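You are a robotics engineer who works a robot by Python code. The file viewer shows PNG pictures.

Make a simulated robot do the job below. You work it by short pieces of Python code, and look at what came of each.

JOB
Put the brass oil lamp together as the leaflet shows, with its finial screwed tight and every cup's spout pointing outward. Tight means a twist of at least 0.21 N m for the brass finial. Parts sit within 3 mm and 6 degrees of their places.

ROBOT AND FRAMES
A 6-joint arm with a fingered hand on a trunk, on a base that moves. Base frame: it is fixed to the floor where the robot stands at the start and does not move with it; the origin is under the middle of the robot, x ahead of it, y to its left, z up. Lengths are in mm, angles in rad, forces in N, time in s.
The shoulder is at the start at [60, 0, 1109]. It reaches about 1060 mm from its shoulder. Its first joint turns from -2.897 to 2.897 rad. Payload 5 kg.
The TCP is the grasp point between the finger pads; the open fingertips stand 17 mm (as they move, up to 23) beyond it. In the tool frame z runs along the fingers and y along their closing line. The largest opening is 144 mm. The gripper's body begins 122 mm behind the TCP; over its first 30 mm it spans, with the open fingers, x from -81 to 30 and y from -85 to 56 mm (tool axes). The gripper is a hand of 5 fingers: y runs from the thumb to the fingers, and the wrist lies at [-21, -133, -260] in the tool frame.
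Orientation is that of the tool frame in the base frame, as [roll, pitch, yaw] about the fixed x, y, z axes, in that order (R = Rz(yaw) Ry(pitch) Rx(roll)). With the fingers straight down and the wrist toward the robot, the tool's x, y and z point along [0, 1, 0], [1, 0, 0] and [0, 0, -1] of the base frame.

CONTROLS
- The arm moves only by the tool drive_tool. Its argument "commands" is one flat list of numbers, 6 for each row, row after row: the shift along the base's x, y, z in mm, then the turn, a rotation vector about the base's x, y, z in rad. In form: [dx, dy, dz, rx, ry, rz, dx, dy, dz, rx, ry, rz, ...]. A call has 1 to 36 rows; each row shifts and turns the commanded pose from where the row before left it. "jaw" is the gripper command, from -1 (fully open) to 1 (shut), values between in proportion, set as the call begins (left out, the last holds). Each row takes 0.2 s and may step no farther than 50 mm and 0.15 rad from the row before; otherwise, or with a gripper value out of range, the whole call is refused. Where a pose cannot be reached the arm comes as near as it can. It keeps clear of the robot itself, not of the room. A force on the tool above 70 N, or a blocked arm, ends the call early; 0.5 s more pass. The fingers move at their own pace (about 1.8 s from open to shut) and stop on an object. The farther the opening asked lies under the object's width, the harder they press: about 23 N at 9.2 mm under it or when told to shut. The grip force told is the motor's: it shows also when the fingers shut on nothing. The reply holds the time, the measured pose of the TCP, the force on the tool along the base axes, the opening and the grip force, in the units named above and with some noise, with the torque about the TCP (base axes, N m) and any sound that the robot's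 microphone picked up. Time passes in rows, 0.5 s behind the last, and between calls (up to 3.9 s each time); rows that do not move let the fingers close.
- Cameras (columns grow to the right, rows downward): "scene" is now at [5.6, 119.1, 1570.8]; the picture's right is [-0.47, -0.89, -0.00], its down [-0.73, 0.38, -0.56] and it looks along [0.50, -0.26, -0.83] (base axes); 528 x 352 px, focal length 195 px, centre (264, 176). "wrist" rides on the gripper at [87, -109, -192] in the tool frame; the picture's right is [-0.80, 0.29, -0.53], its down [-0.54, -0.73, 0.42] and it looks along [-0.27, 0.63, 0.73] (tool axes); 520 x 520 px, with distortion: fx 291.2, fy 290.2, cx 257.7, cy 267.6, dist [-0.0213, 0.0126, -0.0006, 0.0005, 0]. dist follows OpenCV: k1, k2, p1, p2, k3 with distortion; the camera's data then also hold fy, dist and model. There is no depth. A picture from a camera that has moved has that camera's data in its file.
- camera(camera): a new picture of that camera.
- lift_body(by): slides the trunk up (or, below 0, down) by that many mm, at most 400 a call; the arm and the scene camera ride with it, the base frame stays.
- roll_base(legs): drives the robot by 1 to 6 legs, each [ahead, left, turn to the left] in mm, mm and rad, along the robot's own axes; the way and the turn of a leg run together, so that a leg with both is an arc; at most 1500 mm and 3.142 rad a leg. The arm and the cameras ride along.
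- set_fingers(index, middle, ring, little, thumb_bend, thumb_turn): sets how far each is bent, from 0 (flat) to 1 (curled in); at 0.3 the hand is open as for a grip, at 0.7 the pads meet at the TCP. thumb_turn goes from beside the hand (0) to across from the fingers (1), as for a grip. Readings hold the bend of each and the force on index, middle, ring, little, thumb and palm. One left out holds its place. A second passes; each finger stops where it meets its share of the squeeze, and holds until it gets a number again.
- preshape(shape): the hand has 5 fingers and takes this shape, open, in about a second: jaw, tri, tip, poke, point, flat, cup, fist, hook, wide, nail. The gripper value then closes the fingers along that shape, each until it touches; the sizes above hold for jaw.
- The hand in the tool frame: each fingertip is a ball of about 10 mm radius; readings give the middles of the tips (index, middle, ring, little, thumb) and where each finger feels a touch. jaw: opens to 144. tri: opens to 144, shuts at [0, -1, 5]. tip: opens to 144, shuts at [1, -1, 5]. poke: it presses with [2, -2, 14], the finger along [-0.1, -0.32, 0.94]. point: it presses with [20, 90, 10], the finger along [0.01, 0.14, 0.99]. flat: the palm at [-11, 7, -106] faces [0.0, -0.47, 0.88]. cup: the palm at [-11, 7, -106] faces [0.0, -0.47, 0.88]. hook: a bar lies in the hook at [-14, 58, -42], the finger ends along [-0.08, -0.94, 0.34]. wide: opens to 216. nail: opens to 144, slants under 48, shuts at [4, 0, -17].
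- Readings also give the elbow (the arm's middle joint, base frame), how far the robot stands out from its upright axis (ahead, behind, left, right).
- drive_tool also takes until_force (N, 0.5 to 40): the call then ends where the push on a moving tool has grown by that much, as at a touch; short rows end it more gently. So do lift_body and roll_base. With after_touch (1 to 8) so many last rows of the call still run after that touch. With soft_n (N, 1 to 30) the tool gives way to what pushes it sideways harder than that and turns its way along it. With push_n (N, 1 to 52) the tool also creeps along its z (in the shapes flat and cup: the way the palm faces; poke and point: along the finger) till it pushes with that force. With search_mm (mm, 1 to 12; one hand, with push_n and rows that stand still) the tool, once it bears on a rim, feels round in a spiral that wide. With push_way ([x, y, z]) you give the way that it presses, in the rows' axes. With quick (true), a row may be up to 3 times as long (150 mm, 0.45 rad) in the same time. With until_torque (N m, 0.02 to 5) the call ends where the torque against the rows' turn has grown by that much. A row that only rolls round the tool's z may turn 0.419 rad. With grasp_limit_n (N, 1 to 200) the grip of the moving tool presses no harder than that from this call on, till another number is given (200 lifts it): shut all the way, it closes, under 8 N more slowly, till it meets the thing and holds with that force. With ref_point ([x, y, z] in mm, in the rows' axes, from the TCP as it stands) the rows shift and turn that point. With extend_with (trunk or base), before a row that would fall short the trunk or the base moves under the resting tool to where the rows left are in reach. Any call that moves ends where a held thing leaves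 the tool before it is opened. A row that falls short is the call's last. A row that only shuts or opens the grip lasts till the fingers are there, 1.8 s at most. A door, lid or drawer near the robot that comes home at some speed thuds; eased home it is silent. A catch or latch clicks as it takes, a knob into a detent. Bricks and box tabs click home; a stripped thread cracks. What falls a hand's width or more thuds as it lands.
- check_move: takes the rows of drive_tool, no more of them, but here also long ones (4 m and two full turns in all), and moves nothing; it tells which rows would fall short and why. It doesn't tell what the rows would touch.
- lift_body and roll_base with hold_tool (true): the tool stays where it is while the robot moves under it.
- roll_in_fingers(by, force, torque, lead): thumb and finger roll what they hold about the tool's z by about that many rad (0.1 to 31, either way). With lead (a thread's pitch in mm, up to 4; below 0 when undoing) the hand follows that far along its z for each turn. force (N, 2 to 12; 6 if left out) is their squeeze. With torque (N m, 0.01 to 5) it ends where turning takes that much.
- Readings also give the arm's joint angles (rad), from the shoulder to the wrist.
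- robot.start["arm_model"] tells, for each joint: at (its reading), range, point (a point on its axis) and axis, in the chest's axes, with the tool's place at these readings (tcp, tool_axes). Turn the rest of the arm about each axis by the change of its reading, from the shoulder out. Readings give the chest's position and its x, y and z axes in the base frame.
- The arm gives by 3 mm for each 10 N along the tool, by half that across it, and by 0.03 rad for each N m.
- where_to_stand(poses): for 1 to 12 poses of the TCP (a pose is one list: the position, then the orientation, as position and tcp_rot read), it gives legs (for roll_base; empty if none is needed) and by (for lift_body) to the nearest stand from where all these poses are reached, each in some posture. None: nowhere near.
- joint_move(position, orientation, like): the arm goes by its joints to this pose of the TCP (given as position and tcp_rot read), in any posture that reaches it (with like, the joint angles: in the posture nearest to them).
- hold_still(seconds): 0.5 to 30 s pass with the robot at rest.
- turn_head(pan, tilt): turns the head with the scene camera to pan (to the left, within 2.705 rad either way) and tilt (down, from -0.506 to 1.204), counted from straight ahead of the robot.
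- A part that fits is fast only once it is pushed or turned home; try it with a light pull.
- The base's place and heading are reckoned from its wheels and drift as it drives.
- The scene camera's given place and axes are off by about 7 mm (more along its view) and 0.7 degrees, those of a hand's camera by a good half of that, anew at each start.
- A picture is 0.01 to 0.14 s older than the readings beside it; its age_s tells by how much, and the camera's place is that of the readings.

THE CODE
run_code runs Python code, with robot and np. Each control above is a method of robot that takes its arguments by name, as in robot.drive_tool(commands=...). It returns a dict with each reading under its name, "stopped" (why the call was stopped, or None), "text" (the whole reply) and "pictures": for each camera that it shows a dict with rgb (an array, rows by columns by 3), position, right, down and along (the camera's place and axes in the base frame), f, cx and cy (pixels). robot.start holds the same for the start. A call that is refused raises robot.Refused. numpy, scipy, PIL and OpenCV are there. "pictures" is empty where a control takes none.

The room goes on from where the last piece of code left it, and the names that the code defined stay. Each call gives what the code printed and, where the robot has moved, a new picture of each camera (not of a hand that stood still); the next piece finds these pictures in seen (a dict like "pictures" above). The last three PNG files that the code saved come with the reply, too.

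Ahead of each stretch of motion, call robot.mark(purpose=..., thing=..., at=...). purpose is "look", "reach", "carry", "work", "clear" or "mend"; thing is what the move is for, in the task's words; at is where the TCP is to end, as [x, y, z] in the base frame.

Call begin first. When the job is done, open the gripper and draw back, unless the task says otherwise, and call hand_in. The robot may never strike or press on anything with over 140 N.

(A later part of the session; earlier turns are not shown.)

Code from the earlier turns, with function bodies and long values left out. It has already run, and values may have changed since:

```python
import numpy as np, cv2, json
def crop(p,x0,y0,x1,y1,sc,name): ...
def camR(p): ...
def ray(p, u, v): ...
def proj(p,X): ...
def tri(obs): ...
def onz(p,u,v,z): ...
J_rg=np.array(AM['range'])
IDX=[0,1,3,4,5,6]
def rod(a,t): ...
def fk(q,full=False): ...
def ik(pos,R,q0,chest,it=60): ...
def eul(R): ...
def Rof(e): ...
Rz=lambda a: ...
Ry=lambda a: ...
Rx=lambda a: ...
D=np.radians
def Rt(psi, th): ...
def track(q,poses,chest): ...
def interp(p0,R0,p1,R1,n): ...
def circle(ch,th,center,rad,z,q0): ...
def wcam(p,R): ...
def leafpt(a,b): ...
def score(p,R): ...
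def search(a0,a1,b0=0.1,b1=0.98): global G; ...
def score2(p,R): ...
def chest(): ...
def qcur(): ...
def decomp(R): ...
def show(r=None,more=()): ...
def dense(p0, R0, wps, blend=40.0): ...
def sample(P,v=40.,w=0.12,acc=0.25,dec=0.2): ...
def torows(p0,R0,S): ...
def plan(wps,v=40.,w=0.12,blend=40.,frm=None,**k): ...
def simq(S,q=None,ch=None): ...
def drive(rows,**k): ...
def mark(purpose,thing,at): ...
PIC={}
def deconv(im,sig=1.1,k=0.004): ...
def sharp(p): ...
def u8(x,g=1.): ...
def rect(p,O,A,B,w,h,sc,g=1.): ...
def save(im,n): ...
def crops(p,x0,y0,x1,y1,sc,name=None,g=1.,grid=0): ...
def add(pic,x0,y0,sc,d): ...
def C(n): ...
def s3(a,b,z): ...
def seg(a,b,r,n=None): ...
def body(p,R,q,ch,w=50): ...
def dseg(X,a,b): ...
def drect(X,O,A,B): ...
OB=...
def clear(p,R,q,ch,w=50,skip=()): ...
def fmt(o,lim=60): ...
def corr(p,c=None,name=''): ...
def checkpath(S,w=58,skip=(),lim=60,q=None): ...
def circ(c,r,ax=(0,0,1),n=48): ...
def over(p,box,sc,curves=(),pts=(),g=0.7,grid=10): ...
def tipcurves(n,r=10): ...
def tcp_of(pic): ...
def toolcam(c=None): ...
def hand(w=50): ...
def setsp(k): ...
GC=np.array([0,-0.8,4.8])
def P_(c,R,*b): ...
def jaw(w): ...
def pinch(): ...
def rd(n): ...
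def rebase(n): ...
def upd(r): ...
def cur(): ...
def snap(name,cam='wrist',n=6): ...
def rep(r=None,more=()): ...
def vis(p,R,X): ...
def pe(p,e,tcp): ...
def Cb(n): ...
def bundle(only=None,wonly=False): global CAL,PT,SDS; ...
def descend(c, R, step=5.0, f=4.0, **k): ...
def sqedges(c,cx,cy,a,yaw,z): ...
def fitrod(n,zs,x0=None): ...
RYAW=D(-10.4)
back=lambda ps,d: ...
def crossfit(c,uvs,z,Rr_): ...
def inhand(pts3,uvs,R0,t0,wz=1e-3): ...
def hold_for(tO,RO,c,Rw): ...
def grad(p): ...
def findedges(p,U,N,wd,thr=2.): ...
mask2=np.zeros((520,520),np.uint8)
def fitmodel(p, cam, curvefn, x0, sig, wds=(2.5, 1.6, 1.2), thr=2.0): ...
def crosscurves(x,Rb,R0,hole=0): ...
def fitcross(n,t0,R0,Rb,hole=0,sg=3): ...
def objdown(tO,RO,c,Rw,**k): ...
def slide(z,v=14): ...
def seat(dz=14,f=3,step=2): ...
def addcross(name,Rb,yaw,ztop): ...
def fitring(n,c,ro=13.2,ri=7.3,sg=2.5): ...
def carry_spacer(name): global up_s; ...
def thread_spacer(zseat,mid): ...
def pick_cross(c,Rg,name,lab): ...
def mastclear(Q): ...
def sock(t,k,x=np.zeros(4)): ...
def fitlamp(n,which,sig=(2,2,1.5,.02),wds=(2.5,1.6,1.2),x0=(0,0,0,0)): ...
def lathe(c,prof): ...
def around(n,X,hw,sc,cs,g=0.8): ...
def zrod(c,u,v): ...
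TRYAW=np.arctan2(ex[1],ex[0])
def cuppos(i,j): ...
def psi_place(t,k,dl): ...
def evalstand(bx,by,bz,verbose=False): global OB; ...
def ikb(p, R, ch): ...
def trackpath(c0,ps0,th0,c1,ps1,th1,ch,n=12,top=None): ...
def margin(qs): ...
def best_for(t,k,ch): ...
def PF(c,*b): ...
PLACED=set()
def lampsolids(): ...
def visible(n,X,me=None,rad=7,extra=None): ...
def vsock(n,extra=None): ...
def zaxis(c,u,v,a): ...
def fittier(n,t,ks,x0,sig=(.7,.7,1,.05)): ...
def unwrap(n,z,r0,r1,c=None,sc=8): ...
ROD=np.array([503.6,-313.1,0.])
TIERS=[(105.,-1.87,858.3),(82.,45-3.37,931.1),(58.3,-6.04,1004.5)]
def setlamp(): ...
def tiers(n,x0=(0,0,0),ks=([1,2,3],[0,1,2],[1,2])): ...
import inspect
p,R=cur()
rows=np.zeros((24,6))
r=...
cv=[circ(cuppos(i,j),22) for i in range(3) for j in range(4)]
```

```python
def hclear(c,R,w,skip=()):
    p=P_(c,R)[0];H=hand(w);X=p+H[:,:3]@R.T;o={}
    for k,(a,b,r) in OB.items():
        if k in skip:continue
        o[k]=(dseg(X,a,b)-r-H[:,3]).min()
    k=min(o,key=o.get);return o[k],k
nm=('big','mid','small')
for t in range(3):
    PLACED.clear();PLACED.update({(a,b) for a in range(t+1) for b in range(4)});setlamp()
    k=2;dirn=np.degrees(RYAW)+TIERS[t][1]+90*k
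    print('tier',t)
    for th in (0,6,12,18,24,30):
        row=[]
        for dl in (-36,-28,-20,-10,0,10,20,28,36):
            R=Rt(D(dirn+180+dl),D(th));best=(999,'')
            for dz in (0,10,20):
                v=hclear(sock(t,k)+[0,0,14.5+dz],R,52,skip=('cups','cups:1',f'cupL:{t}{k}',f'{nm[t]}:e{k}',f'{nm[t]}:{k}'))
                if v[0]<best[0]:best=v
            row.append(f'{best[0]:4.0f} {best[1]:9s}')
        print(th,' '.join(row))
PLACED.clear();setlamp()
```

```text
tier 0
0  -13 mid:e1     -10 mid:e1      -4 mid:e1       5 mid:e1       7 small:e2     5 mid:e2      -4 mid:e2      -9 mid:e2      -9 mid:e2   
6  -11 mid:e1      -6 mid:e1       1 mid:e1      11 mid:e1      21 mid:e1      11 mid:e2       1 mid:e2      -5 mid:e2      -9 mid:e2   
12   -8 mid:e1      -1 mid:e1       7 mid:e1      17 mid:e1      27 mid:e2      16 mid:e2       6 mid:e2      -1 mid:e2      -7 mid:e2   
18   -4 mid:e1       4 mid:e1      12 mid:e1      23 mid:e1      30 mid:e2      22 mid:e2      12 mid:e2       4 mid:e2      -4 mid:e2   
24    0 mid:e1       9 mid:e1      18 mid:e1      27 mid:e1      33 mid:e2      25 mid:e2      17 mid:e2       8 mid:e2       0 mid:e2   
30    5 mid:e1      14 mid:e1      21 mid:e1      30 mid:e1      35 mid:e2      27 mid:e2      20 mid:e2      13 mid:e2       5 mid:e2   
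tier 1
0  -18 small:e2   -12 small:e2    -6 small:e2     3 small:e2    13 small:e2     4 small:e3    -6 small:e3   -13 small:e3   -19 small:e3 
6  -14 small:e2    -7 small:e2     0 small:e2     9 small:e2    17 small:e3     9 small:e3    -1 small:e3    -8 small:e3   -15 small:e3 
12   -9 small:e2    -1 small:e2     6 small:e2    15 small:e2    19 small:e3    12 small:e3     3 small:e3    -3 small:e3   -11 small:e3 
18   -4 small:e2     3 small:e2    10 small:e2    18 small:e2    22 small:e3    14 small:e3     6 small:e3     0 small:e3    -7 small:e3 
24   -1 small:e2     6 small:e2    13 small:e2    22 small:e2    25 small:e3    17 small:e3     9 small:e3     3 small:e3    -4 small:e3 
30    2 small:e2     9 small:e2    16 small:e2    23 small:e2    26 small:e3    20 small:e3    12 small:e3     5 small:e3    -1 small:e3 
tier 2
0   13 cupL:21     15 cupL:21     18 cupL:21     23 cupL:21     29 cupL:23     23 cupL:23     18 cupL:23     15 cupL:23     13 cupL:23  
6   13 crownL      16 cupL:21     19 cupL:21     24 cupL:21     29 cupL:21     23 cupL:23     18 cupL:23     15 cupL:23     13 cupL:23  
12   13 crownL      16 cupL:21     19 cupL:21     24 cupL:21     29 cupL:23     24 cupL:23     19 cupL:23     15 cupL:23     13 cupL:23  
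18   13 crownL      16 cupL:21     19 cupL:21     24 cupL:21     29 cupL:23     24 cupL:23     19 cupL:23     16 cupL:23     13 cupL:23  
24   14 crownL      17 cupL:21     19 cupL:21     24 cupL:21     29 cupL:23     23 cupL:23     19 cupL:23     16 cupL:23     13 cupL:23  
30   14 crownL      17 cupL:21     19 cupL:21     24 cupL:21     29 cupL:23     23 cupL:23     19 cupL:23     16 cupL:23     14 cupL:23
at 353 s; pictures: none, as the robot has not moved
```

```python
from scipy.spatial import cKDTree
CUPS={(i,j):np.r_[cuppos(i,j),np.pi+TRYAW] for i in range(3) for j in range(4)}   # rim centre, spout heading
ONTRAY=set(CUPS)
CH=16.5  # rim above the seat
def cupsph(c,a):
    c=np.array(c[:3]);L=[np.r_[c+Rz(a+t)@[18,0,-4],4.5] for t in np.arange(16)*np.pi/8]
    L+=[np.r_[c+Rz(a)@[25,0,-2],4],np.r_[c+Rz(a)@[29,0,1],3],np.r_[c+[0,0,-9],8]]+[np.r_[c+Rz(a+t)@[11,0,-9],5] for t in np.arange(6)*np.pi/3]
    return np.array(L)
def sdir(t,k): return RYAW+D(TIERS[t][1])+k*np.pi/2
def world(placed,ontray):
    L=[];N=[]
    def add(n,a): a=np.atleast_2d(a);L.append(a);N.extend([n]*len(a))
    for t in range(3):
        for k in range(4):
            e=sock(t,k);add(f'arm{t}{k}',np.array(seg(ROD+[0,0,e[2]-8],e-[0,0,8],5)));add(f'sock{t}{k}',np.array([np.r_[e+Rz(a)@[5.5,0,z],4.5] for a in np.arange(6)*np.pi/3 for z in(-4,-11)]))
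            if (t,k) in placed:add(f'cup{t}{k}',cupsph(e+[0,0,CH],sdir(t,k)))
    add('stack',np.array(seg(ROD+[0,0,790],ROD+[0,0,1015],19)));add('bulb',np.r_[ROD+[0,0,820],28]);add('crown',np.r_[ROD+[0,0,1030],24]);add('fin',np.array(seg(ROD+[0,0,1045],ROD+[0,0,1075],13)+seg(ROD+[0,0,1075],ROD+[0,0,1091],5)))
    add('foot',np.r_[ROD+[0,0,700],98])
    for ij in ontray:add(f'tray{ij[0]}{ij[1]}',cupsph(CUPS[ij][:3],CUPS[ij][3]))
    for m in MUGS:add('mug',np.array(seg(m+[0,0,790],m+[0,0,850],46)))
    return np.vstack(L),np.array(N)
# mugs from W59
c=C('W59')
for uv in ((447,412),(455,493),(500,497)):print(onz(c,*uv,860).round())
save(over(C('W60'),(320,380,520,520),4,[],grid=20),'a.png');save(over(C('W61'),(320,380,520,520),4,[],grid=20),'b.png')
```

```text
[ 545. -811.  860.]
[ 432. -791.  860.]
[ 442. -896.  860.]
at 353 s; pictures: a.png, b.png
```

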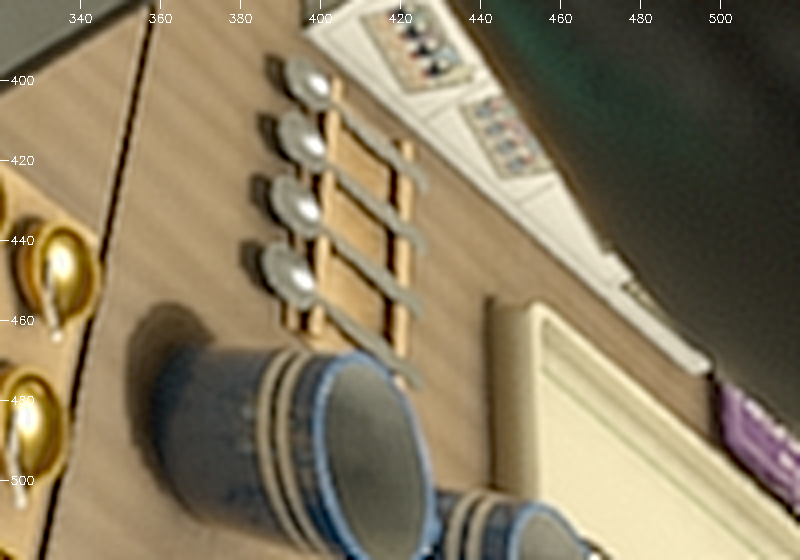

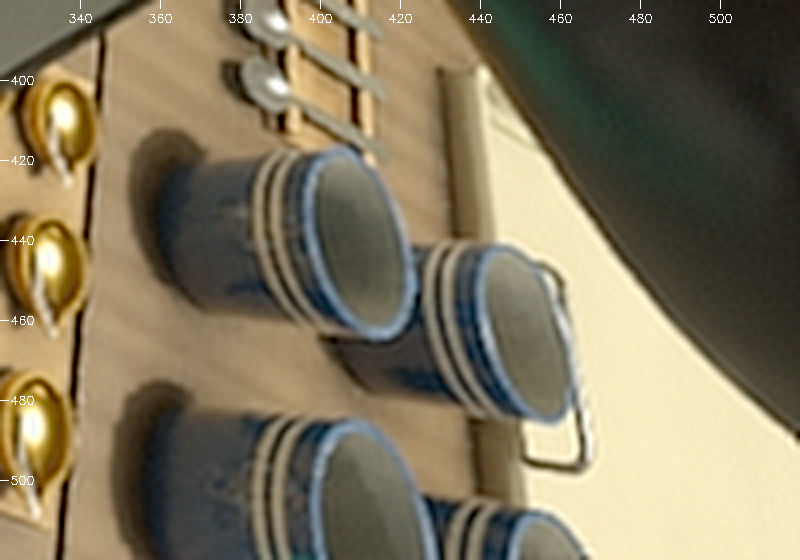

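```python
MUGS=[np.array([x,y,0.]) for x,y in((545,-811),(432,-791),(442,-896),(555,-915))]
def pose5(x): return P_(x[:3],Rt(D(x[3]),D(x[4])))
W5=np.array([1,1,1,3.5,3.5])
def dense5(K,bl,n=10):
    K=[np.array(k,float) for k in K];out=[K[0]];st=K[0];ln=lambda a,b:max(np.linalg.norm((a-b)[:3]),np.abs((a-b)[3:]).max()*3.5,1e-6)
    for i in range(1,len(K)):
        if i<len(K)-1 and bl[i]>0:
            a=K[i]+(K[i-1]-K[i])*min(0.5 if i>1 else 0.7,bl[i]/ln(K[i-1],K[i]));b=K[i]+(K[i+1]-K[i])*min(0.5 if i<len(K)-2 else 0.7,bl[i]/ln(K[i],K[i+1]))
            out+=[st+(a-st)*t for t in np.linspace(0,1,n)[1:]];out+=[(1-t)**2*a+2*t*(1-t)*K[i]+t*t*b for t in np.linspace(0,1,n)[1:]];st=b
        else:out+=[st+(K[i]-st)*t for t in np.linspace(0,1,n)[1:]];st=K[i]
    return np.array(out)
def resamp(X,step):
    d=np.r_[0,np.cumsum(np.maximum(np.linalg.norm(np.diff(X[:,:3],axis=0),axis=1),np.abs(np.diff(X[:,3:],axis=0)).max(1)*4.5)+1e-9)]
    s_=np.linspace(0,d[-1],max(2,int(d[-1]/step)+2));return np.stack([np.interp(s_,d,X[:,i]) for i in range(5)],1),d[-1]
def dmin(A,Wd,N,skip=()):
    ok=~np.isin(N,skip);B=Wd[ok];d=np.linalg.norm(A[:,None,:3]-B[None,:,:3],axis=2)-A[:,None,3]-B[None,:,3];i=np.unravel_index(d.argmin(),d.shape);return d[i],N[ok][i[1]]
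def evalpose(x,ch,Wd,N,w=52,skip=(),q=None):
    p,R=pose5(x)
    q,e=ikb(p,R,ch) if q is None else ik(p,R,q,ch,25)[:2]
    Hs,Ar=body(p,R,q,ch,w)
    return q,e,dmin(Hs[Hs[:,2]>x[2]+9],Wd,N,skip),dmin(Hs[Hs[:,2]<=x[2]+9],Wd,N,skip),dmin(Ar,Wd,N,skip)
chN=np.array([3,-100,929.4])
Wd,N=world(set(),ONTRAY)
f2=lambda a:f'{a[0]:.0f} {a[1]}'
for ch in (chest(),chN):
  print(ch)
  for ij in ((0,1),(0,2),(1,1),(1,2)):
    for dl in (-30,30):
        x=np.r_[CUPS[ij][:2],790.5,-4+dl,28];q,e,a,b,c_=evalpose(x,ch,Wd,N,48,(f'tray{ij[0]}{ij[1]}',))
        print(ij,dl,q[IDX].round(2),round(e,1),f2(a),'|',f2(b),'|',f2(c_),'mast',mastclear([q]).round())
  for k in range(4):
    for dl in (-30,30):
        x=np.r_[sock(0,k)+[0,0,14.5],psi_place(0,k,dl),28];q,e,a,b,c_=evalpose(x,ch,Wd,N,52,(f'sock0{k}',f'arm0{k}'))
        print('k',k,dl,round(x[3]),q[IDX].round(2),round(e,1),f2(a),'|',f2(b),'|',f2(c_),'mast',mastclear([q]).round())
print(J_rg)
```

```text
[ 93.3 -42.5 929.4]
(0, 1) -30 [ 0.91  0.12  2.24 -1.46  0.56  2.4 ] 0.0 3 tray00 | 0 tray00 | 17 sock12 mast [107.]
(0, 1) 30 [ 1.35  0.27  2.04  1.05  0.66 -1.22] 0.0 3 tray02 | 2 tray02 | 157 sock12 mast [107.]
(0, 2) -30 [ 1.    0.23  2.09 -1.41  0.5   2.3 ] 0.0 3 tray01 | 0 tray01 | 51 sock23 mast [107.]
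(0, 2) 30 [ 1.38  0.4   1.85  0.94  0.71 -1.15] 0.0 3 tray03 | 2 tray03 | 163 tray01 mast [107.]
(1, 1) -30 [ 0.8   0.23  2.09 -1.4   0.66  2.36] 0.0 3 tray10 | 0 tray10 | -25 sock23 mast [107.]
(1, 1) 30 [ 1.22  0.32  1.97  1.06  0.56 -1.08] 0.0 3 tray12 | 2 tray12 | 127 sock12 mast [107.]
(1, 2) -30 [ 0.9   0.32  1.96 -1.34  0.6   2.25] 0.0 3 tray11 | 0 tray11 | 5 sock23 mast [107.]
(1, 2) 30 [ 1.27  0.45  1.77  0.94  0.63 -1.01] 0.0 3 tray13 | 2 tray13 | 132 tray02 mast [107.]
k 0 -30 139 [ 0.8   0.75  1.07 -0.2   2.28 -2.31] 0.0 12 sock13 | 37 sock13 | 38 fin mast [107.]
k 0 30 199 [ 0.53  0.87  0.76 -1.6   2.86 -3.  ] 285.2 12 sock10 | 38 sock10 | 38 fin mast [107.]
k 1 -30 -131 [ 0.26  0.46  1.53 -1.06  2.51  2.78] 0.0 12 sock10 | 36 sock10 | 120 sock21 mast [107.]
k 1 30 -71 [-0.02  0.11  2.01 -1.2   1.95  2.52] 0.0 12 sock11 | 38 sock11 | 144 sock21 mast [107.]
k 2 -30 -41 [ 0.25 -0.54  2.57 -1.26  1.39  2.2 ] 20.0 12 sock11 | 37 sock11 | 120 sock22 mast [29.]
k 2 30 19 [ 1.2  -0.77  2.57  0.5   0.69 -0.42] 98.6 12 sock12 | 38 sock12 | 163 sock22 mast [-25.]
k 3 -30 49 [ 1.24  0.03  2.1   0.71  1.   -1.24] 0.0 12 sock12 | 36 sock12 | 120 sock23 mast [107.]
k 3 30 109 [ 1.15  0.53  1.43  0.05  1.95 -2.08] 0.0 12 sock13 | 38 sock13 | 144 sock23 mast [107.]
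[   3.  -100.   929.4]
(0, 1) -30 [ 0.66  0.17  2.16 -1.4   0.77  2.42] 0.0 3 tray00 | 0 tray00 | 17 sock12 mast [107.]
(0, 1) 30 [ 1.11  0.21  2.12  1.2   0.46 -1.1 ] 0.0 3 tray02 | 2 tray02 | 157 sock12 mast [107.]
(0, 2) -30 [ 0.77  0.26  2.05 -1.38  0.7   2.34] 0.0 3 tray01 | 0 tray01 | 51 sock23 mast [107.]
(0, 2) 30 [ 1.18  0.33  1.95  1.07  0.53 -1.04] 0.0 3 tray03 | 2 tray03 | 163 tray01 mast [107.]
(1, 1) -30 [ 0.58  0.3   1.99 -1.35  0.85  2.36] 0.0 3 tray10 | 0 tray10 | -25 sock23 mast [107.]
(1, 1) 30 [ 1.    0.29  2.01  1.15  0.37 -0.92] 0.0 3 tray12 | 2 tray12 | 127 sock12 mast [107.]
(1, 2) -30 [ 0.69  0.38  1.88 -1.32  0.79  2.28] 0.0 3 tray11 | 0 tray11 | 5 sock23 mast [107.]
(1, 2) 30 [ 1.07  0.41  1.84  1.01  0.45 -0.85] 0.0 3 tray13 | 2 tray13 | 132 tray02 mast [107.]
k 0 -30 139 [ 0.65  0.87  0.86 -0.1   2.24 -2.12] 0.0 12 sock13 | 37 sock13 | 53 fin mast [107.]
k 0 30 199 [-0.17  1.6   0.03  2.86 -2.86  2.69] 645.2 12 sock10 | 38 sock10 | 120 sock01 mast [107.]
k 1 -30 -131 [ 0.14  0.69  1.17 -1.31  2.86  2.56] 12.5 12 sock10 | 36 sock10 | 111 fin mast [107.]
k 1 30 -71 [-0.12  0.35  1.69 -1.24  2.11  2.47] 0.0 12 sock11 | 38 sock11 | 144 sock21 mast [107.]
k 2 -30 -41 [-0.   -0.26  2.39 -1.26  1.53  2.36] 0.0 12 sock11 | 37 sock11 | 120 sock22 mast [60.]
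k 2 30 19 [ 0.63 -0.71  2.57 -0.21  0.45  0.74] 87.8 12 sock12 | 38 sock12 | 154 sock22 mast [-22.]
k 3 -30 49 [ 0.98 -0.    2.14  0.79  0.78 -1.01] 0.0 12 sock12 | 36 sock12 | 120 sock23 mast [107.]
k 3 30 109 [ 0.97  0.51  1.45  0.2   1.79 -1.88] 0.0 12 sock13 | 38 sock13 | 144 sock23 mast [107.]
[[-2.862  2.862]
 [-1.466  2.059]
 [ 0.     0.   ]
 [ 0.035  2.566]
 [-2.862  2.862]
 [-2.862  2.862]
 [-3.002  3.002]]
at 353 s; pictures: none, as the robot has not moved
```

```python
def allclear(x,Wd,N,w=50,ch=chN,skip=()):
    q,e,a,b,c_=evalpose(x,ch,Wd,N,w,skip);return min((a,b,c_),key=lambda v:v[0]),q,e
for pl,name in ((set(),'none'),({(a,b) for a in(0,1) for b in range(4)},'t0+t1')):
    Wd,N=world(pl,set());print(name)
    for ij in ((0,0),(1,0),(2,0),(0,1),(1,1),(2,1),(1,2),(2,2)):
        for th in (8,18,28):
            print(ij,th,' '.join('%4.0f %-7s'%allclear(np.r_[CUPS[ij][:2],790.5,-4+dl,th],Wd,N)[0] for dl in(-30,-15,0,10,20,30,40)))
```

```text
none
(0, 0) 8  -23 crown     -8 sock23   -15 sock23   -25 sock23   -18 sock23     3 sock23    24 sock23 
(0, 0) 18  -14 sock23   -10 sock23   -16 sock23    -1 sock23    17 sock23    36 sock23    55 sock23 
(0, 0) 28  -14 sock23    -9 sock23    17 sock23    36 sock23    52 sock03    60 sock03    68 sock03 
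(1, 0) 8  -36 fin      -35 sock23   -21 sock23   -13 sock03   -13 sock03   -17 sock23   -25 sock23 
(1, 0) 18  -58 crown    -23 sock23   -15 sock03   -15 sock03   -15 sock23   -17 sock23    -1 sock23 
(1, 0) 28  -34 arm22    -19 sock23   -19 sock03   -16 sock23    -1 sock03    10 sock03    22 sock03 
(2, 0) 8  -34 fin      -42 fin      -27 fin      -18 sock23   -14 sock23     1 sock23    15 sock20 
(2, 0) 18  -48 fin      -47 fin      -40 sock23   -23 sock23     2 sock23    16 sock23    15 sock23 
(2, 0) 28  -52 crown    -43 crown    -19 sock23    -0 sock23    10 sock23    11 sock23    16 sock23 
(0, 1) 8    9 sock23    28 sock23    43 sock23    31 sock23    27 sock23    34 sock23    50 sock23 
(0, 1) 18   12 sock23    44 sock03    40 sock23    43 sock23    53 sock23    69 sock23    86 sock23 
(0, 1) 28   17 sock12    42 sock23    54 sock23    69 sock23    86 sock03    97 sock03    94 mug    
(1, 1) 8    7 fin        8 sock23    19 sock23    36 sock23    43 sock23    30 sock23    27 sock23 
(1, 1) 18  -17 sock23     0 sock23    38 sock23    44 sock23    40 sock23    43 sock23    53 sock23 
(1, 1) 28  -25 sock23    20 sock23    40 sock03    44 sock23    53 sock23    66 sock03    78 sock03 
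(2, 1) 8   -7 fin        0 fin       19 fin       23 sock23    35 sock23    53 sock23    56 sock13 
(2, 1) 18  -20 fin       -2 sock23     4 sock23    25 sock23    52 sock23    63 sock23    60 sock23 
(2, 1) 28  -31 crown    -33 sock23    13 sock23    47 sock23    61 sock23    65 sock23    75 sock23 
(1, 2) 8   49 sock23    50 sock23    65 sock23    78 mug       68 mug       60 mug       55 mug    
(1, 2) 18   26 sock23    42 sock23    75 mug       73 mug       58 mug       45 mug       36 mug    
(1, 2) 28    5 sock23    50 sock23    72 mug       70 mug       51 mug       34 mug       20 mug    
(2, 2) 8   31 fin       43 fin       56 sock23    66 sock23    81 sock23    76 mug       67 mug    
(2, 2) 18   25 fin       33 sock23    53 sock23    75 mug       65 mug       59 mug       54 mug    
(2, 2) 28   -2 sock23    20 sock23    62 sock23    65 mug       51 mug       41 mug       38 mug    
t0+t1
(0, 0) 8  -23 crown    -13 cup03    -15 sock23   -25 sock23   -18 sock23     3 sock23    24 sock23 
(0, 0) 18  -28 cup12    -18 cup12    -16 sock23    -1 sock23    17 sock23    29 cup12     30 cup12  
(0, 0) 28  -33 cup12     -9 sock23    17 sock23    30 cup12     31 cup12     38 cup12     49 cup12  
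(1, 0) 8  -36 fin      -35 sock23   -21 sock23   -21 cup03    -21 cup03    -24 cup03    -25 sock23 
(1, 0) 18  -58 crown    -23 sock23   -26 cup03    -26 cup03    -19 cup03    -17 sock23    -1 sock23 
(1, 0) 28  -34 arm22    -30 cup12    -23 cup03    -16 cup03     -4 cup03      5 cup03     14 cup03  
(2, 0) 8  -34 fin      -42 fin      -27 fin      -18 sock23   -14 sock23     1 sock23    15 sock20 
(2, 0) 18  -48 fin      -47 fin      -40 sock23   -23 sock23     2 sock23    14 cup03     15 sock23 
(2, 0) 28  -52 crown    -43 crown    -19 sock23    -2 cup03      7 cup03     10 cup03     16 sock23 
(0, 1) 8    9 sock23    26 cup03     34 cup03     31 sock23    27 sock23    34 sock23    44 cup12  
(0, 1) 18   12 sock23    22 cup12     40 sock23    43 sock23    53 sock23    59 cup12     65 cup12  
(0, 1) 28  -10 cup12     22 cup12     51 cup03     61 cup12     66 cup12     77 cup12     91 cup12  
(1, 1) 8    7 fin        8 sock23    19 sock23    26 cup03     29 cup03     30 sock23    27 sock23 
(1, 1) 18  -17 sock23     0 sock23    23 cup03     27 cup03     33 cup03     41 cup03     50 cup03  
(1, 1) 28  -25 sock23     2 cup12     22 cup03     31 cup03     39 cup03     49 cup03     60 cup03  
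(2, 1) 8   -7 fin        0 fin       19 fin       23 sock23    35 sock23    30 cup13     30 cup13  
(2, 1) 18  -20 fin       -2 sock23     4 sock23    25 sock23    42 cup13     47 cup13     57 cup13  
(2, 1) 28  -31 crown    -33 sock23    13 sock23    40 cup03     52 cup03     59 cup03     65 cup03  
(1, 2) 8   49 sock23    50 sock23    65 sock23    78 mug       68 mug       60 mug       55 mug    
(1, 2) 18   26 sock23    42 sock23    75 mug       73 mug       58 mug       45 mug       36 mug    
(1, 2) 28    5 sock23    43 cup12     72 mug       70 mug       51 mug       34 mug       20 mug    
(2, 2) 8   31 fin       43 fin       56 sock23    66 sock23    80 cup13     73 cup13     67 mug    
(2, 2) 18   25 fin       33 sock23    53 sock23    75 mug       65 mug       59 mug       54 mug    
(2, 2) 28   -2 sock23    20 sock23    62 sock23    65 mug       51 mug       41 mug       38 mug
at 353 s; pictures: none, as the robot has not moved
```

```python
def jm(q): return min(q[1]+0.5,q[3]-0.25,2.566-q[3],abs(q[5])-0.1,2.86-q[5],3-abs(q[6]),2.86-abs(q[4]))
print('place tier0');Wd,N=world(set(),set())
for k in range(4):
    for th in (22,28,34,40):
        o=[]
        for dl in (-36,-30,-15,0,15,30,36,42):
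            x=np.r_[sock(0,k)+[0,0,14.5],psi_place(0,k,dl),th];v,q,e=allclear(x,Wd,N,52,chN,(f'sock0{k}',f'arm0{k}'))
            o.append('%3.0f/%5.2f'%(v[0],jm(q)) if e<1 else '    -    ')
        print(k,th,' '.join(o))
Wd,N=world(set(),ONTRAY)
for ij in((1,0),(2,0),(0,0),(1,2)):
    for th in (22,28,34,40):
        o=[]
        for dl in (28,32,36,42):
            x=np.r_[CUPS[ij][:2],790.5,-4+dl,th];sk=[f'tray{ij[0]}{j}' for j in range(4)]
            v,q,e=allclear(x,Wd,N,48,chN,sk);v2,_,_=allclear(x,Wd,N,48,chN,sk[ij[1]:ij[1]+1]);o.append('%3.0f %-7s %2.0f %5.2f'%(v[0],v[1],v2[0],jm(q)))
        print(ij,th,' | '.join(o))
```

```text
place tier0
0 22   0/ 0.85   7/ 0.76  23/ 0.45     -         -         -         -         -    
0 28   5/ 0.73  12/ 0.61  15/ 0.09     -         -         -         -         -    
0 34  11/ 0.59  18/ 0.41     -         -         -         -         -         -    
0 40  16/ 0.39  23/ 0.06     -         -         -         -         -         -    
1 22  -0/ 0.15   6/ 0.15  23/ 0.22  37/ 0.36  23/ 0.54   7/ 0.65   1/ 0.66  -5/ 0.68
1 28     -         -      29/ 0.13  41/ 0.33  27/ 0.51  12/ 0.53   6/ 0.54  -1/ 0.55
1 34     -         -      33/ 0.00  44/ 0.29  32/ 0.43  17/ 0.42  11/ 0.42   4/ 0.43
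1 40     -         -         -      47/ 0.23  35/ 0.36  21/ 0.32  15/ 0.31   8/ 0.30
2 22   0/ 0.30   7/ 0.25  23/ 0.13  37/-0.00     -         -         -         -    
2 28   5/ 0.23  12/ 0.18  29/ 0.05     -         -         -         -         -    
2 34  11/ 0.17  18/ 0.11     -         -         -         -         -         -    
2 40  16/ 0.11  23/ 0.05     -         -         -         -         -         -    
3 22  -0/ 0.39   6/ 0.43  23/ 0.55  37/ 0.70  23/ 0.82   7/ 0.93   1/ 0.98  -5/ 0.93
3 28   5/ 0.38  12/ 0.43  29/ 0.58  41/ 0.74  27/ 0.89  12/ 1.01   6/ 0.97  -1/ 0.87
3 34  10/ 0.37  17/ 0.43  33/ 0.60  44/ 0.79  32/ 0.96  17/ 0.95  11/ 0.84   4/ 0.73
3 40  15/ 0.36  23/ 0.43  37/ 0.62  47/ 0.83  35/ 1.03  21/ 0.83  15/ 0.71   8/ 0.58
(1, 0) 22  -8 sock23  -8  0.08 |  -1 sock23  -1  0.14 |   6 sock23   5  0.21 |  14 tray00   9  0.32
(1, 0) 28   8 sock03   1  0.15 |  13 sock03   3  0.23 |  15 tray01   5  0.31 |  12 tray00   8  0.43
(1, 0) 34   8 tray01   0  0.28 |   8 tray01   2  0.35 |   7 tray01   4  0.43 |   7 tray01   4  0.50
(1, 0) 40  -1 tray01  -1  0.36 |   0 tray01   0  0.39 |  -2 tray01  -2  0.43 |  -2 tray01  -2  0.50
(2, 0) 22  15 sock23   1  0.07 |  16 sock23   3  0.12 |  14 sock23   5  0.17 |  11 sock23   9  0.27
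(2, 0) 28  11 sock23   1  0.08 |  11 sock23   3  0.16 |  13 sock23   5  0.24 |  12 tray10   8  0.36
(2, 0) 34   8 tray11   0  0.19 |   8 tray11   2  0.27 |   7 tray11   4  0.34 |   7 tray11   4  0.46
(2, 0) 40  -1 tray11  -1  0.32 |   0 tray11   0  0.39 |  -2 tray11  -2  0.46 |  -2 tray11  -2  0.57
(0, 0) 22  19 tray11   1  0.14 |  19 tray11   3  0.21 |  18 tray11   5  0.29 |  15 tray10   9  0.38
(0, 0) 28  19 tray11   1  0.25 |  18 tray11   3  0.30 |  18 tray11   5  0.34 |  15 tray10   8  0.39
(0, 0) 34  19 tray11  -0  0.26 |  18 tray11   2  0.29 |  18 tray11   4  0.33 |  15 tray10   4  0.39
(0, 0) 40  19 tray11  -1  0.25 |  18 tray11   2  0.29 |  18 tray11  -0  0.33 |  15 tray10  -2  0.40
(1, 2) 22  19 tray23   1  0.25 |  19 tray23   3  0.32 |  17 tray02   5  0.39 |  14 tray02   9  0.50
(1, 2) 28  15 tray03   1  0.32 |  16 tray03   3  0.39 |  15 tray03   5  0.47 |  12 tray02   8  0.59
(1, 2) 34   8 tray03   0  0.41 |   8 tray03   2  0.49 |   7 tray03   4  0.57 |   7 tray03   4  0.69
(1, 2) 40  -1 tray03  -1  0.52 |   0 tray03   0  0.59 |  -2 tray03  -2  0.67 |  -2 tray03  -2  0.79
at 353 s; pictures: none, as the robot has not moved
```

```python
T0_={(0,b) for b in range(4)};T1_={(1,b) for b in range(4)};T2_={(2,b) for b in range(4)}
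for zc in (929.4,1090):
  ch=np.array([3,-100,zc]);print('chest',zc)
  for t,pl,ths in((1,T0_|T1_,(12,24,36)),(2,T0_|T1_|T2_,(8,24))):
    Wd,N=world(pl,set())
    for k in range(4):
        for th in ths:
            o=[]
            for dl in (-42,-32,-15,0,15,32,42):
                x=np.r_[sock(t,k)+[0,0,14.5],psi_place(t,k,dl),th];v,q,e=allclear(x,Wd,N,52,ch,(f'sock{t}{k}',f'arm{t}{k}',f'cup{t}{k}'))
                o.append('%3.0f/%5.2f'%(v[0],jm(q)) if e<1 else '    -    ')
            print(t,k,'%2d'%th,' '.join(o))
Wd,N=world(set(),set())
for ij in ((0,1),(1,2)):
  for th in (20,24,28,32):print(ij,th,' '.join('%4.0f %-7s'%allclear(np.r_[CUPS[ij][:2],790.5,-4+dl,th],Wd,N)[0] for dl in(-36,-33,-30,-27)))
```

```text
chest 929.4
1 0 12 -13/ 0.31  -4/ 0.04     -         -         -         -         -    
1 0 24     -         -         -         -         -         -         -    
1 0 36     -         -         -         -         -         -         -    
1 1 12 -13/ 0.24  -4/ 0.34  12/ 0.53  25/ 0.55  12/ 0.45  -5/ 0.32 -14/ 0.25
1 1 24  -3/ 0.25   8/ 0.39  23/ 0.61  32/ 0.49  20/ 0.36   6/ 0.20  -4/ 0.11
1 1 36   9/ 0.22  17/ 0.39  30/ 0.55  38/ 0.46  28/ 0.31  14/ 0.11   6/-0.00
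1 2 12 -13/ 0.20  -4/ 0.14  12/ 0.09  24/ 0.09  11/ 0.14  -5/ 0.24 -14/ 0.31
1 2 24  -3/ 0.06   7/ 0.01  24/ 0.01  32/ 0.07  20/ 0.18   5/ 0.33  -4/ 0.42
1 2 36   8/-0.07  17/-0.10  31/-0.04  38/ 0.09  27/ 0.25  14/ 0.43   6/ 0.53
1 3 12 -13/ 0.60  -4/ 0.67  12/ 0.80  25/ 0.92  12/ 0.77  -5/ 0.39 -14/ 0.10
1 3 24  -3/ 0.71   8/ 0.79  23/ 0.95  32/ 0.80  20/ 0.47     -         -    
1 3 36   9/ 0.81  17/ 0.92  30/ 0.86  38/ 0.50     -         -         -    
2 0  8  10/ 0.78  15/ 0.86  22/ 0.59  29/ 0.16     -         -         -    
2 0 24  10/ 0.72  16/ 0.49     -         -         -         -         -    
2 1  8     -         -         -         -         -         -      10/ 0.23
2 1 24     -         -         -         -         -      15/ 0.28  11/ 0.49
2 2  8  10/ 0.51  15/ 0.47  22/ 0.35  29/ 0.25  21/ 0.15  14/ 0.07  10/ 0.04
2 2 24  10/ 0.42  16/ 0.33  22/ 0.17  29/ 0.05  21/-0.05  15/-0.09  11/-0.07
2 3  8  10/ 0.24  15/ 0.25  22/ 0.30  29/ 0.38  21/ 0.48  14/ 0.60  10/ 0.67
2 3 24  10/ 0.18  16/ 0.24  22/ 0.37  29/ 0.50  21/ 0.64  15/ 0.79  11/ 0.73
chest 1090
1 0 12 -13/ 0.41  -4/ 0.24  12/ 0.87  24/ 0.05  11/ 0.30  -5/ 0.46 -14/ 0.52
1 0 24  -3/ 0.41   7/ 0.21     -      32/ 0.13  20/ 0.17   5/ 0.35  -4/ 0.46
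1 0 36   8/ 0.16     -         -         -         -      14/ 0.17   6/ 0.38
1 1 12 -13/ 0.42  -4/ 0.49  12/ 0.60  25/ 0.55  12/ 0.43  -5/ 0.29 -14/ 0.22
1 1 24  -3/ 0.23   8/ 0.27  23/ 0.34  32/ 0.39  20/ 0.30   6/ 0.14  -4/ 0.06
1 1 36   9/ 0.06  17/ 0.07  30/ 0.09  38/ 0.10  28/ 0.10  14/ 0.01     -    
1 2 12 -13/ 0.17  -4/ 0.12  12/ 0.07  24/ 0.07  11/ 0.12  -5/ 0.21 -14/ 0.27
1 2 24  -3/ 0.01     -         -      32/ 0.02  20/ 0.12   5/ 0.26  -4/ 0.36
1 2 36     -         -         -         -      27/ 0.14  14/ 0.33   6/ 0.45
1 3 12 -13/ 0.61  -4/ 0.69  12/ 0.86  25/ 0.96  12/ 0.75  -5/ 0.48 -14/ 0.31
1 3 24  -3/ 0.70   8/ 0.82  23/ 1.03  32/ 1.00  20/ 0.78   6/ 0.47  -4/ 0.24
1 3 36   9/ 0.80  17/ 0.94  30/ 1.12  38/ 0.87  28/ 0.55     -         -    
2 0  8  10/ 0.84  15/ 0.90  22/ 0.62  29/ 0.36  21/ 0.06  14/ 0.04  10/ 0.22
2 0 24  10/ 1.05  16/ 0.93  22/ 0.62  29/ 0.27     -         -         -    
2 1  8  10/ 0.12  15/ 0.29  22/ 0.40  29/ 0.45  21/ 0.56  14/ 0.72  10/ 0.83
2 1 24  10/ 0.15  16/ 0.15  22/ 0.26  29/ 0.42  21/ 0.55  15/ 0.59  11/ 0.62
2 2  8  10/ 0.63  15/ 0.56  22/ 0.44  29/ 0.33  21/ 0.24  14/ 0.16  10/ 0.13
2 2 24  10/ 0.47  16/ 0.37  22/ 0.22  29/ 0.11  21/ 0.03  15/ 0.00  11/ 0.01
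2 3  8  10/ 0.32  15/ 0.33  22/ 0.39  29/ 0.47  21/ 0.57  14/ 0.68  10/ 0.75
2 3 24  10/ 0.23  16/ 0.29  22/ 0.42  29/ 0.56  21/ 0.71  15/ 0.88  11/ 0.95
(0, 1) 20    0 sock23     7 sock23    15 sock23    23 sock23 
(0, 1) 24    7 sock23    16 sock23    22 sock12    26 sock12 
(0, 1) 28    6 sock22    12 sock22    17 sock12    23 sock12 
(0, 1) 32    2 sock12     8 sock12    15 sock12    22 sock12 
(1, 2) 20   18 sock23    20 sock23    21 sock23    23 sock23 
(1, 2) 24    7 sock23     8 sock23    11 sock23    16 sock23 
(1, 2) 28   -5 sock23    -1 sock23     5 sock23    13 sock23 
(1, 2) 32  -12 sock23    -4 sock23     5 sock23    15 sock23
at 353 s; pictures: none, as the robot has not moved
```

```python
import time
PEG=10.
class World:
    def __init__(s_,placed,ontray,skip=()):
        Wd,N=world(placed,ontray);ok=~np.isin(N,skip);Wd,N=Wd[ok],N[ok];sm=Wd[:,3]<10
        s_.S,s_.NS,s_.B,s_.NB=Wd[sm],N[sm],Wd[~sm],N[~sm];s_.T=cKDTree(s_.S[:,:3])
    def d(s_,A):
        dd,ii=s_.T.query(A[:,:3],k=3);dd=dd-s_.S[ii,3]-A[:,3:4];i=np.unravel_index(dd.argmin(),dd.shape);a=(dd[i],s_.NS[ii[i]])
        d2=np.linalg.norm(A[:,None,:3]-s_.B[None,:,:3],axis=2)-A[:,None,3]-s_.B[None,:,3];j=np.unravel_index(d2.argmin(),d2.shape)
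        return a if a[0]<d2[j] else (d2[j],s_.NB[j[1]])
_H={}
def handc(w):
    if w not in _H:_H[w]=hand(w)
    return _H[w]
ZM=np.arange(-100,520,20.);MP=np.c_[ZM*0-45,ZM*0+145,ZM]
def evalx(x,q,ch,Wl,w,dl=None):
    p,R=pose5(x);q,e,_=ik(p,R,q,ch,12);H=handc(w);Hs=np.c_[p+H[:,:3]@R.T,H[:,3]]
    T,P,A=fk(q,True);d=MP-P[2];al=d@A[2];rad=np.linalg.norm(d-al[:,None]*A[2],axis=1)
    ms=min((np.hypot(np.maximum(abs(al)-62,0),np.maximum(rad-62,0))-22).min(),dseg(MP,P[1],P[2]).min()-72)
    P=P+ch;e2=P[3]-A[3]*137;tt=np.linspace(0,1,10)[:,None]
    Ar=np.vstack([np.c_[P[1]+(P[2]-P[1])*tt,np.full(10,58)],np.c_[e2+(P[4]-e2)*tt,np.full(10,47)],np.c_[P[4]+(P[5]-P[4])*tt[::3],np.full(4,46)],np.r_[P[2],75]])
    tip=H[:,2]>-8
    o=dict(q=q,e=e,jm=jm(q),mast=ms,hand=Wl.d(Hs[~tip]),tip=Wl.d(Hs[tip]),arm=Wl.d(Ar))
    Sx=np.vstack([Hs,Ar]);o['leaf']=((drect(Sx[:,:3],PT['LBL'],PT['LBR']-PT['LBL'],PT['LTL']-PT['LBL'])-Sx[:,3]).min(),'leaf')
    if dl is not None:
        c=x[:3]+[0,0,2.];o['cup']=Wl.d(np.vstack([cupsph(c,D(x[3]-dl+180)),np.r_[c-[0,0,CH+PEG-4],4]]))
    return o
def evalpath(K,bl,q,ch,Wl,w,dl=None,step=22):
    X,L=resamp(dense5(K,bl,6),step);O=[]
    for x in X:o=evalx(x,q,ch,Wl,w,dl);q=o['q'];O.append(o)
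    return X,L,O
def pcost(X,L,O):
    c=L;n=len(X)
    for i,o in enumerate(O):
        de=min(i,n-1-i)*L/(n-1)
        for k,want in(('hand',min(30,14+de*.15)),('tip',min(25,4+de*.25)),('arm',min(40,25+de*.15)),('cup',min(22,2+de*.25)),('leaf',50)):
            if k in o:c+=0.6*max(0,want-o[k][0])**2
        c+=3000*max(0,0.2-o['jm'])**2+o['e']*20+0.3*max(0,30-o['mast'])**2
    Q=np.array([o['q'] for o in O]);c+=30*np.abs(np.diff(Q,axis=0)).max(1).sum()+2000*(np.maximum(0,np.abs(np.diff(Q,axis=0)).max(1)-0.22)**2).sum()
    return c
def summ(X,L,O):
    s_='L %.0f '%L
    for k in('hand','tip','arm','cup','leaf'):
        if k in O[0]:
            i=int(np.argmin([o[k][0] for o in O]));s_+='%s %.0f %s@%d/%d, '%(k,*O[i][k],i,len(O)-1)
    Q=np.array([o['q'] for o in O])
    return s_+'jm %.2f e %.1f mast %.0f dq %.2f qend %s'%(min(o['jm'] for o in O),max(o['e'] for o in O),min(o['mast'] for o in O),np.abs(np.diff(Q,axis=0)).max(),Q[-1][IDX].round(2))
def optpath(K,bl,free,q,ch,Wl,w,dl=None,T=6.,seed=0):
    # free: dict index -> sigma(5)
    rg=np.random.default_rng(seed);K=[np.array(k,float) for k in K];best=pcost(*evalpath(K,bl,q,ch,Wl,w,dl));t0=time.time();it=0
    while time.time()-t0<T:
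        K2=[k.copy() for k in K];sc=rg.choice([.25,.5,1.]);ids=list(free)
        for i in ([rg.choice(ids)] if rg.random()<.6 else ids):K2[i]+=rg.normal(size=5)*free[i]*sc*(rg.random(5)<.7)
        c=pcost(*evalpath(K2,bl,q,ch,Wl,w,dl));it+=1
        if c<best:best,K=c,K2
    return K,best,it
t0=time.time();Wl=World(set(),ONTRAY-{(0,3)},('sock02',))
x0=np.r_[CUPS[0,3][:2],790.5,-37,31];x1=np.r_[sock(0,2)+[0,0,30],psi_place(0,2,-33),31]
q,e=ikb(*pose5(x0),chN);K=[x0,x0+[0,0,50,0,0],(x0+x1)/2+[-50,0,60,0,0],x1+[-45,0,8,0,0],x1];bl=[0,25,100,30,0]
print(summ(*evalpath(K,bl,q,chN,Wl,44,-33)),time.time()-t0)
SG=np.array([25,25,20,10,6.])
K,b,it=optpath(K,bl,{2:SG,3:SG*.5},q,chN,Wl,44,-33,T=10);print(it,b,np.round(K));print(summ(*evalpath(K,bl,q,chN,Wl,44,-33)))
import os;print(os.cpu_count())
```

```text
L 469 hand 3 tray02@0/22, tip 2 tray02@0/22, arm 73 sock22@12/22, cup 8 arm02@22/22, leaf 348 leaf@0/22, jm 0.08 e 0.0 mast 8 dq 0.09 qend [-0.03 -0.27  2.37 -1.3   1.6   2.41] 0.12396931648254395
130 569.5109553224376 [[ 435. -667.  790.  -37.   31.]
 [ 435. -667.  840.  -37.   31.]
 [ 328. -480.  850.  -59.   33.]
 [ 352. -360.  887.  -55.   28.]
 [ 401. -293.  888.  -44.   31.]]
L 458 hand 3 tray02@0/21, tip 2 tray02@0/21, arm 47 sock22@10/21, cup 8 arm02@21/21, leaf 348 leaf@0/21, jm 0.19 e 0.0 mast 34 dq 0.09 qend [-0.03 -0.27  2.37 -1.3   1.6   2.41]
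2
at 353 s; pictures: none, as the robot has not moved
```

```python
JOBS=[((0,3),-33,31,0,2,[(335,-470,860),(350,-350,890)]),
      ((0,1),33,31,0,1,[(335,-330,900),(470,-150,895)]),
      ((1,3),-33,31,0,0,[(620,-560,880),(660,-380,890)]),
      ((1,0),34,31,0,3,[(500,-520,870),(480,-460,892)]),
      ((1,2),33,32,1,2,[(440,-520,920),(400,-400,965)]),
      ((0,0),10,26,1,1,[(350,-380,960),(410,-215,970)]),
      ((0,2),0,15,1,3,[(530,-540,940),(575,-430,968)]),
      ((1,1),10,12,1,0,[(650,-480,1010),(630,-270,980)]),
      ((2,2),33,10,2,1,[(410,-400,1080),(470,-215,1055)]),
      ((2,0),35,18,2,3,[(530,-540,950),(490,-420,1045)]),
      ((2,3),-15,8,2,0,[(640,-520,1000),(605,-350,1045)]),
      ((2,1),0,8,2,2,[(440,-480,1000),(400,-320,1045)])]
def carryK(n,x0=None,x1=None):
    ij,dl,th,t,k,via=JOBS[n]
    if x0 is None:x0=np.r_[CUPS[ij][:2],790.5,np.degrees(CUPS[ij][3])-180+dl,th]
    if x1 is None:x1=np.r_[sock(t,k)+[0,0,CH-2+PEG+5],psi_place(t,k,dl),th]
    return [x0,x0+[0,0,42,0,0],np.r_[via[0],x0[3]+.55*(x1[3]-x0[3]),th],np.r_[via[1],x0[3]+.93*(x1[3]-x0[3]),th],x1],[0,20,100,30,0]
def state(n): return {(j[3],j[4]) for j in JOBS[:n]},set(CUPS)-{j[0] for j in JOBS[:n+1]}
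KS={}
def testcarry(n,ch,T=5):
    ij,dl,th,t,k,via=JOBS[n];Wl=World(*state(n),(f'sock{t}{k}',));K,bl=carryK(n);q,e=ikb(*pose5(K[0]),ch)
    K,b,it=optpath(K,bl,{2:SG,3:SG*.5},q,ch,Wl,44,dl,T=T);KS[n]=K
    print(n,JOBS[n][:5],'cost %.0f'%b,'q0',q[IDX].round(2),np.round(K[2:]).astype(int).tolist());print('   ',summ(*evalpath(K,bl,q,ch,Wl,44,dl)))
chH=np.array([3,-100,1090.])
for n in range(1,4):testcarry(n,chN)
for n in range(4,8):testcarry(n,chH)
```

```text
1 ((0, 1), 33, 31, 0, 1) cost 4362 q0 [ 1.16  0.24  2.1   1.21  0.57 -1.2 ] [[364, -343, 924, -43, 26], [414, -165, 892, -62, 27], [524, -210, 888, -68, 31]]
    L 623 hand 7 tray02@0/29, tip 3 tray02@0/29, arm 97 sock22@12/29, cup 8 arm01@29/29, leaf 311 leaf@29/29, jm 0.07 e 0.0 mast -22 dq 0.72 qend [-0.15  0.31  1.72 -1.29  2.11  2.48]
2 ((1, 3), -33, 31, 0, 0) cost 1034 q0 [ 0.76  0.46  1.77 -1.34  0.75  2.32] [[630, -541, 904, 47, 23], [639, -388, 888, 122, 29], [607, -333, 888, 136, 31]]
    L 811 hand 3 tray12@0/37, tip 2 tray12@0/37, arm 48 sock23@0/37, cup 8 arm00@37/37, leaf 163 leaf@34/37, jm 0.26 e 0.0 mast 107 dq 0.27 qend [ 0.66  0.89  0.82 -0.11  2.3  -2.07]
3 ((1, 0), 34, 31, 0, 3) cost 480 q0 [ 0.96  0.21  2.14  1.35  0.43 -1.14] [[497, -499, 836, 50, 39], [470, -449, 889, 104, 30], [483, -416, 888, 113, 31]]
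    L 404 hand 8 tray11@0/19, tip 4 tray11@0/19, arm 89 sock12@0/19, cup 8 arm03@19/19, leaf 281 leaf@0/19, jm 0.33 e 0.0 mast 107 dq 0.14 qend [ 0.96  0.57  1.34  0.1   1.95 -1.94]
4 ((1, 2), 33, 32, 1, 2) cost 390 q0 [ 1.11  0.75  1.81  1.67  0.56 -1.66] [[470, -487, 900, 44, 38], [436, -391, 952, 59, 36], [435, -358, 961, 66, 32]]
    L 331 hand 6 sock23@16/16, tip 5 tray11@0/16, arm 126 tray02@0/16, cup 8 arm12@16/16, leaf 284 leaf@0/16, jm 0.33 e 0.0 mast 107 dq 0.07 qend [ 1.08  0.12  2.24  0.85  1.05 -1.57]
5 ((0, 0), 10, 26, 1, 1) cost 2334 q0 [ 0.85  0.44  2.37  0.27 -0.5   0.74] [[320, -432, 960, -40, 21], [394, -260, 980, -44, 24], [458, -245, 961, -47, 26]]
    L 459 hand 13 cup12@6/21, tip 23 sock22@21/21, arm 43 cup12@0/21, cup 8 arm11@21/21, leaf 358 leaf@0/21, jm 0.01 e 0.0 mast 40 dq 0.32 qend [-0.11  0.09  2.22  2.85 -1.52  0.34]
6 ((0, 2), 0, 15, 1, 3) cost 1300 q0 [ 0.9   0.56  2.02 -1.97  0.32  2.57] [[539, -579, 957, 70, 25], [543, -425, 987, 107, 15], [549, -382, 961, 123, 15]]
    L 607 hand 23 sock20@28/28, tip 26 sock20@28/28, arm 91 cup12@0/28, cup 8 arm13@28/28, leaf 294 leaf@28/28, jm -0.09 e 0.2 mast 107 dq 0.16 qend [ 0.79  0.56  1.49 -1.98 -1.53  2.02]
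7 ((1, 1), 10, 12, 1, 0) cost 4894 q0 [ 0.75  0.57  1.99 -1.8   0.32  2.34] [[620, -492, 993, -72, 9], [571, -271, 967, -132, 16], [572, -268, 961, -137, 12]]
    L 675 hand -12 arm20@26/31, tip -8 sock20@26/31, arm 34 fin@6/31, cup 8 arm10@31/31, leaf 255 leaf@19/31, jm 0.15 e 0.0 mast 107 dq 0.18 qend [ 0.31  0.82  1.06 -0.82  2.48  2.74]
at 353 s; pictures: none, as the robot has not moved
```

```python
for n in range(8,12):testcarry(n,chH)
for n in range(4,7):testcarry(n,chN)
```

```text
8 ((2, 2), 33, 10, 2, 1) cost 1083 q0 [0.85 0.75 1.65 0.08 0.09 0.15] [[409, -390, 1083, -26, 6], [458, -235, 1047, -64, 16], [517, -256, 1034, -71, 10]]
    L 618 hand 12 tray21@0/29, tip 5 tray21@0/29, arm 90 fin@11/29, cup 8 arm21@29/29, leaf 220 leaf@0/29, jm -0.01 e 0.0 mast 76 dq 0.30 qend [ 0.09  0.36  1.58 -1.14  2.16  2.07]
9 ((2, 0), 35, 18, 2, 3) cost 836 q0 [ 0.76  0.6   1.96  2.57  0.17 -2.25] [[501, -485, 938, 58, 31], [481, -400, 1037, 99, 16], [490, -370, 1034, 111, 18]]
    L 407 hand 11 tray21@0/19, tip 6 tray21@0/19, arm 44 arm23@0/19, cup 8 arm23@19/19, leaf 217 leaf@0/19, jm 0.04 e 0.0 mast 107 dq 0.41 qend [ 0.88  0.31  1.69  0.29  1.54 -1.87]
10 ((2, 3), -15, 8, 2, 0) cost 925 q0 [ 0.73  0.92  1.32 -1.11  0.84  1.64] [[655, -522, 1007, 73, 2], [591, -354, 1037, 141, 4], [560, -327, 1034, 151, 8]]
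    L 801 hand 23 mug@0/37, tip 24 crown@37/37, arm 72 cup23@0/37, cup 8 arm20@37/37, leaf 226 leaf@17/37, jm 0.37 e 0.0 mast 107 dq 0.19 qend [ 0.66  0.51  1.37  0.03  1.85 -2.38]
11 ((2, 1), 0, 8, 2, 2) cost 1014 q0 [ 0.61  0.71  1.71 -1.29  0.62  1.87] [[457, -539, 1052, -10, -3], [417, -335, 1035, -16, 7], [447, -299, 1034, -14, 8]]
    L 505 hand 32 cup23@1/23, tip 25 arm22@22/23, arm 2 cup23@0/23, cup 8 arm22@23/23, leaf 235 leaf@0/23, jm 0.31 e 0.0 mast 48 dq 0.07 qend [ 0.16 -0.17  2.21 -1.11  1.35  1.65]
4 ((1, 2), 33, 32, 1, 2) cost 390 q0 [ 1.11  0.44  1.82  1.09  0.57 -1.02] [[463, -460, 914, 49, 31], [439, -394, 946, 60, 29], [435, -358, 961, 66, 32]]
    L 330 hand 6 sock23@16/16, tip 5 tray11@0/16, arm 126 tray02@0/16, cup 8 arm12@16/16, leaf 284 leaf@0/16, jm 0.39 e 0.0 mast 94 dq 0.08 qend [ 1.08 -0.11  2.05  0.53  1.32 -1.23]
5 ((0, 0), 10, 26, 1, 1) cost 2184 q0 [ 0.85  0.01  2.35 -1.37  0.07  2.07] [[323, -401, 884, -31, 8], [427, -208, 943, -54, 27], [458, -245, 961, -47, 26]]
    L 438 hand 13 cup12@5/20, tip 19 arm11@16/20, arm 43 cup12@0/20, cup 8 arm11@20/20, leaf 358 leaf@0/20, jm -0.03 e 0.0 mast 9 dq 0.70 qend [-0.11 -0.11  2.01 -1.33  1.94  2.13]
6 ((0, 2), 0, 15, 1, 3) cost 711 q0 [ 0.9   0.25  1.98 -0.9   0.42  1.4 ] [[553, -524, 956, 69, 10], [577, -416, 963, 113, 13], [549, -382, 961, 123, 15]]
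    L 608 hand 23 sock20@28/28, tip 26 sock20@28/28, arm 91 cup12@0/28, cup 8 arm13@28/28, leaf 278 leaf@24/28, jm 0.32 e 0.0 mast 107 dq 0.20 qend [ 0.79  0.46  1.25  0.08  1.88 -1.95]
at 353 s; pictures: none, as the robot has not moved
```

```python
def jpath(n,ch,dth=0,q=None):
    K,bl=carryK(n);K[2][4]-=dth;X,L=resamp(dense5(K,bl,5),45)
    q,e=ikb(*pose5(X[0]),ch)
    if e>1 or q[5]<0:return -1,0
    m=9;ms=999
    for x in X:
        qo=q;q,e,_=ik(*pose5(x),q,ch,10)
        if e>1 or q[5]<0:return -1,0
        m=min(m,jm(q))
        if q[1]<0.1:
            T,P,A=fk(q,True);d=MP-P[2];al=d@A[2];rad=np.linalg.norm(d-al[:,None]*A[2],axis=1)
            ms=min(ms,(np.hypot(np.maximum(abs(al)-62,0),np.maximum(rad-62,0))-22).min(),dseg(MP,P[1],P[2]).min()-72)
    return m,ms
t0=time.time()
for bx,by in ((0,-100),(-40,-100),(-40,-40),(-20,-160),(-70,-100)):
    for zc in (830,930,1010,1090):
        ch=np.array([bx+3,by,zc]);o=[]
        for n in range(12):
            m,ms=jpath(n,ch,12 if n in(1,2,5) else 0);o.append('%5.2f%s'%(m,'*' if ms<25 else ' ') if m>-1 else '  -   ')
        print(bx,by,zc,' '.join(o))
print(time.time()-t0)
```

```text
0 -100 830 -0.00* -0.10*   -     0.44   0.35   0.04*  0.54    -      -     0.41    -     0.21*
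0 -100 930  0.06* -0.04*  0.24   0.33   0.39  -0.03*  0.32    -      -     0.15   0.53   0.16*
0 -100 1010   -      -     0.06   0.36   0.40    -     0.14    -     0.15  -0.01   0.49   0.17*
0 -100 1090   -      -      -     0.42   0.33    -      -      -    -0.01   0.03   0.31   0.23 
-40 -100 830  0.12*  0.02*   -     0.39   0.41   0.14*  0.29    -      -     0.43    -     0.32 
-40 -100 930  0.16   0.09*   -     0.27   0.43   0.03*  0.38    -      -     0.17   0.30   0.27 
-40 -100 1010  0.07    -      -     0.30   0.39    -     0.17    -     0.21  -0.01   0.55   0.28 
-40 -100 1090   -      -      -     0.37   0.39    -    -0.02    -     0.05  -0.02   0.37   0.34 
-40 -40 830  0.17*  0.10*   -     0.24   0.55   0.20*   -      -      -      -      -     0.36 
-40 -40 930  0.22   0.14*   -     0.35   0.51  -0.02*  0.37    -      -     0.25    -     0.32 
-40 -40 1010  0.13    -      -     0.33   0.45    -     0.22    -     0.30   0.09   0.31   0.33 
-40 -40 1090  0.01    -      -     0.38   0.43    -     0.05    -     0.16   0.01   0.45   0.39 
-20 -160 830  0.02* -0.11*  0.12   0.33   0.24   0.03*  0.49    -      -     0.38  -0.04   0.23 
-20 -160 930  0.07* -0.04*  0.24   0.22   0.28   0.06*  0.35    -      -     0.11   0.68   0.19 
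-20 -160 1010   -      -     0.04   0.29   0.28    -     0.12    -     0.11    -     0.47   0.20 
-20 -160 1090   -      -      -     0.32   0.21    -      -      -    -0.03    -     0.28   0.26 
-70 -100 830  0.21   0.11*   -     0.36   0.45   0.22*   -      -      -     0.37    -     0.40 
-70 -100 930  0.24   0.13*   -     0.23   0.40   0.08   0.41    -      -     0.20    -     0.35 
-70 -100 1010  0.15    -      -     0.26   0.35    -     0.20    -     0.20   0.02   0.47   0.37 
-70 -100 1090  0.01    -      -     0.32   0.37    -     0.02    -     0.11  -0.05   0.42   0.43 
10.54673433303833
at 353 s; pictures: none, as the robot has not moved
```

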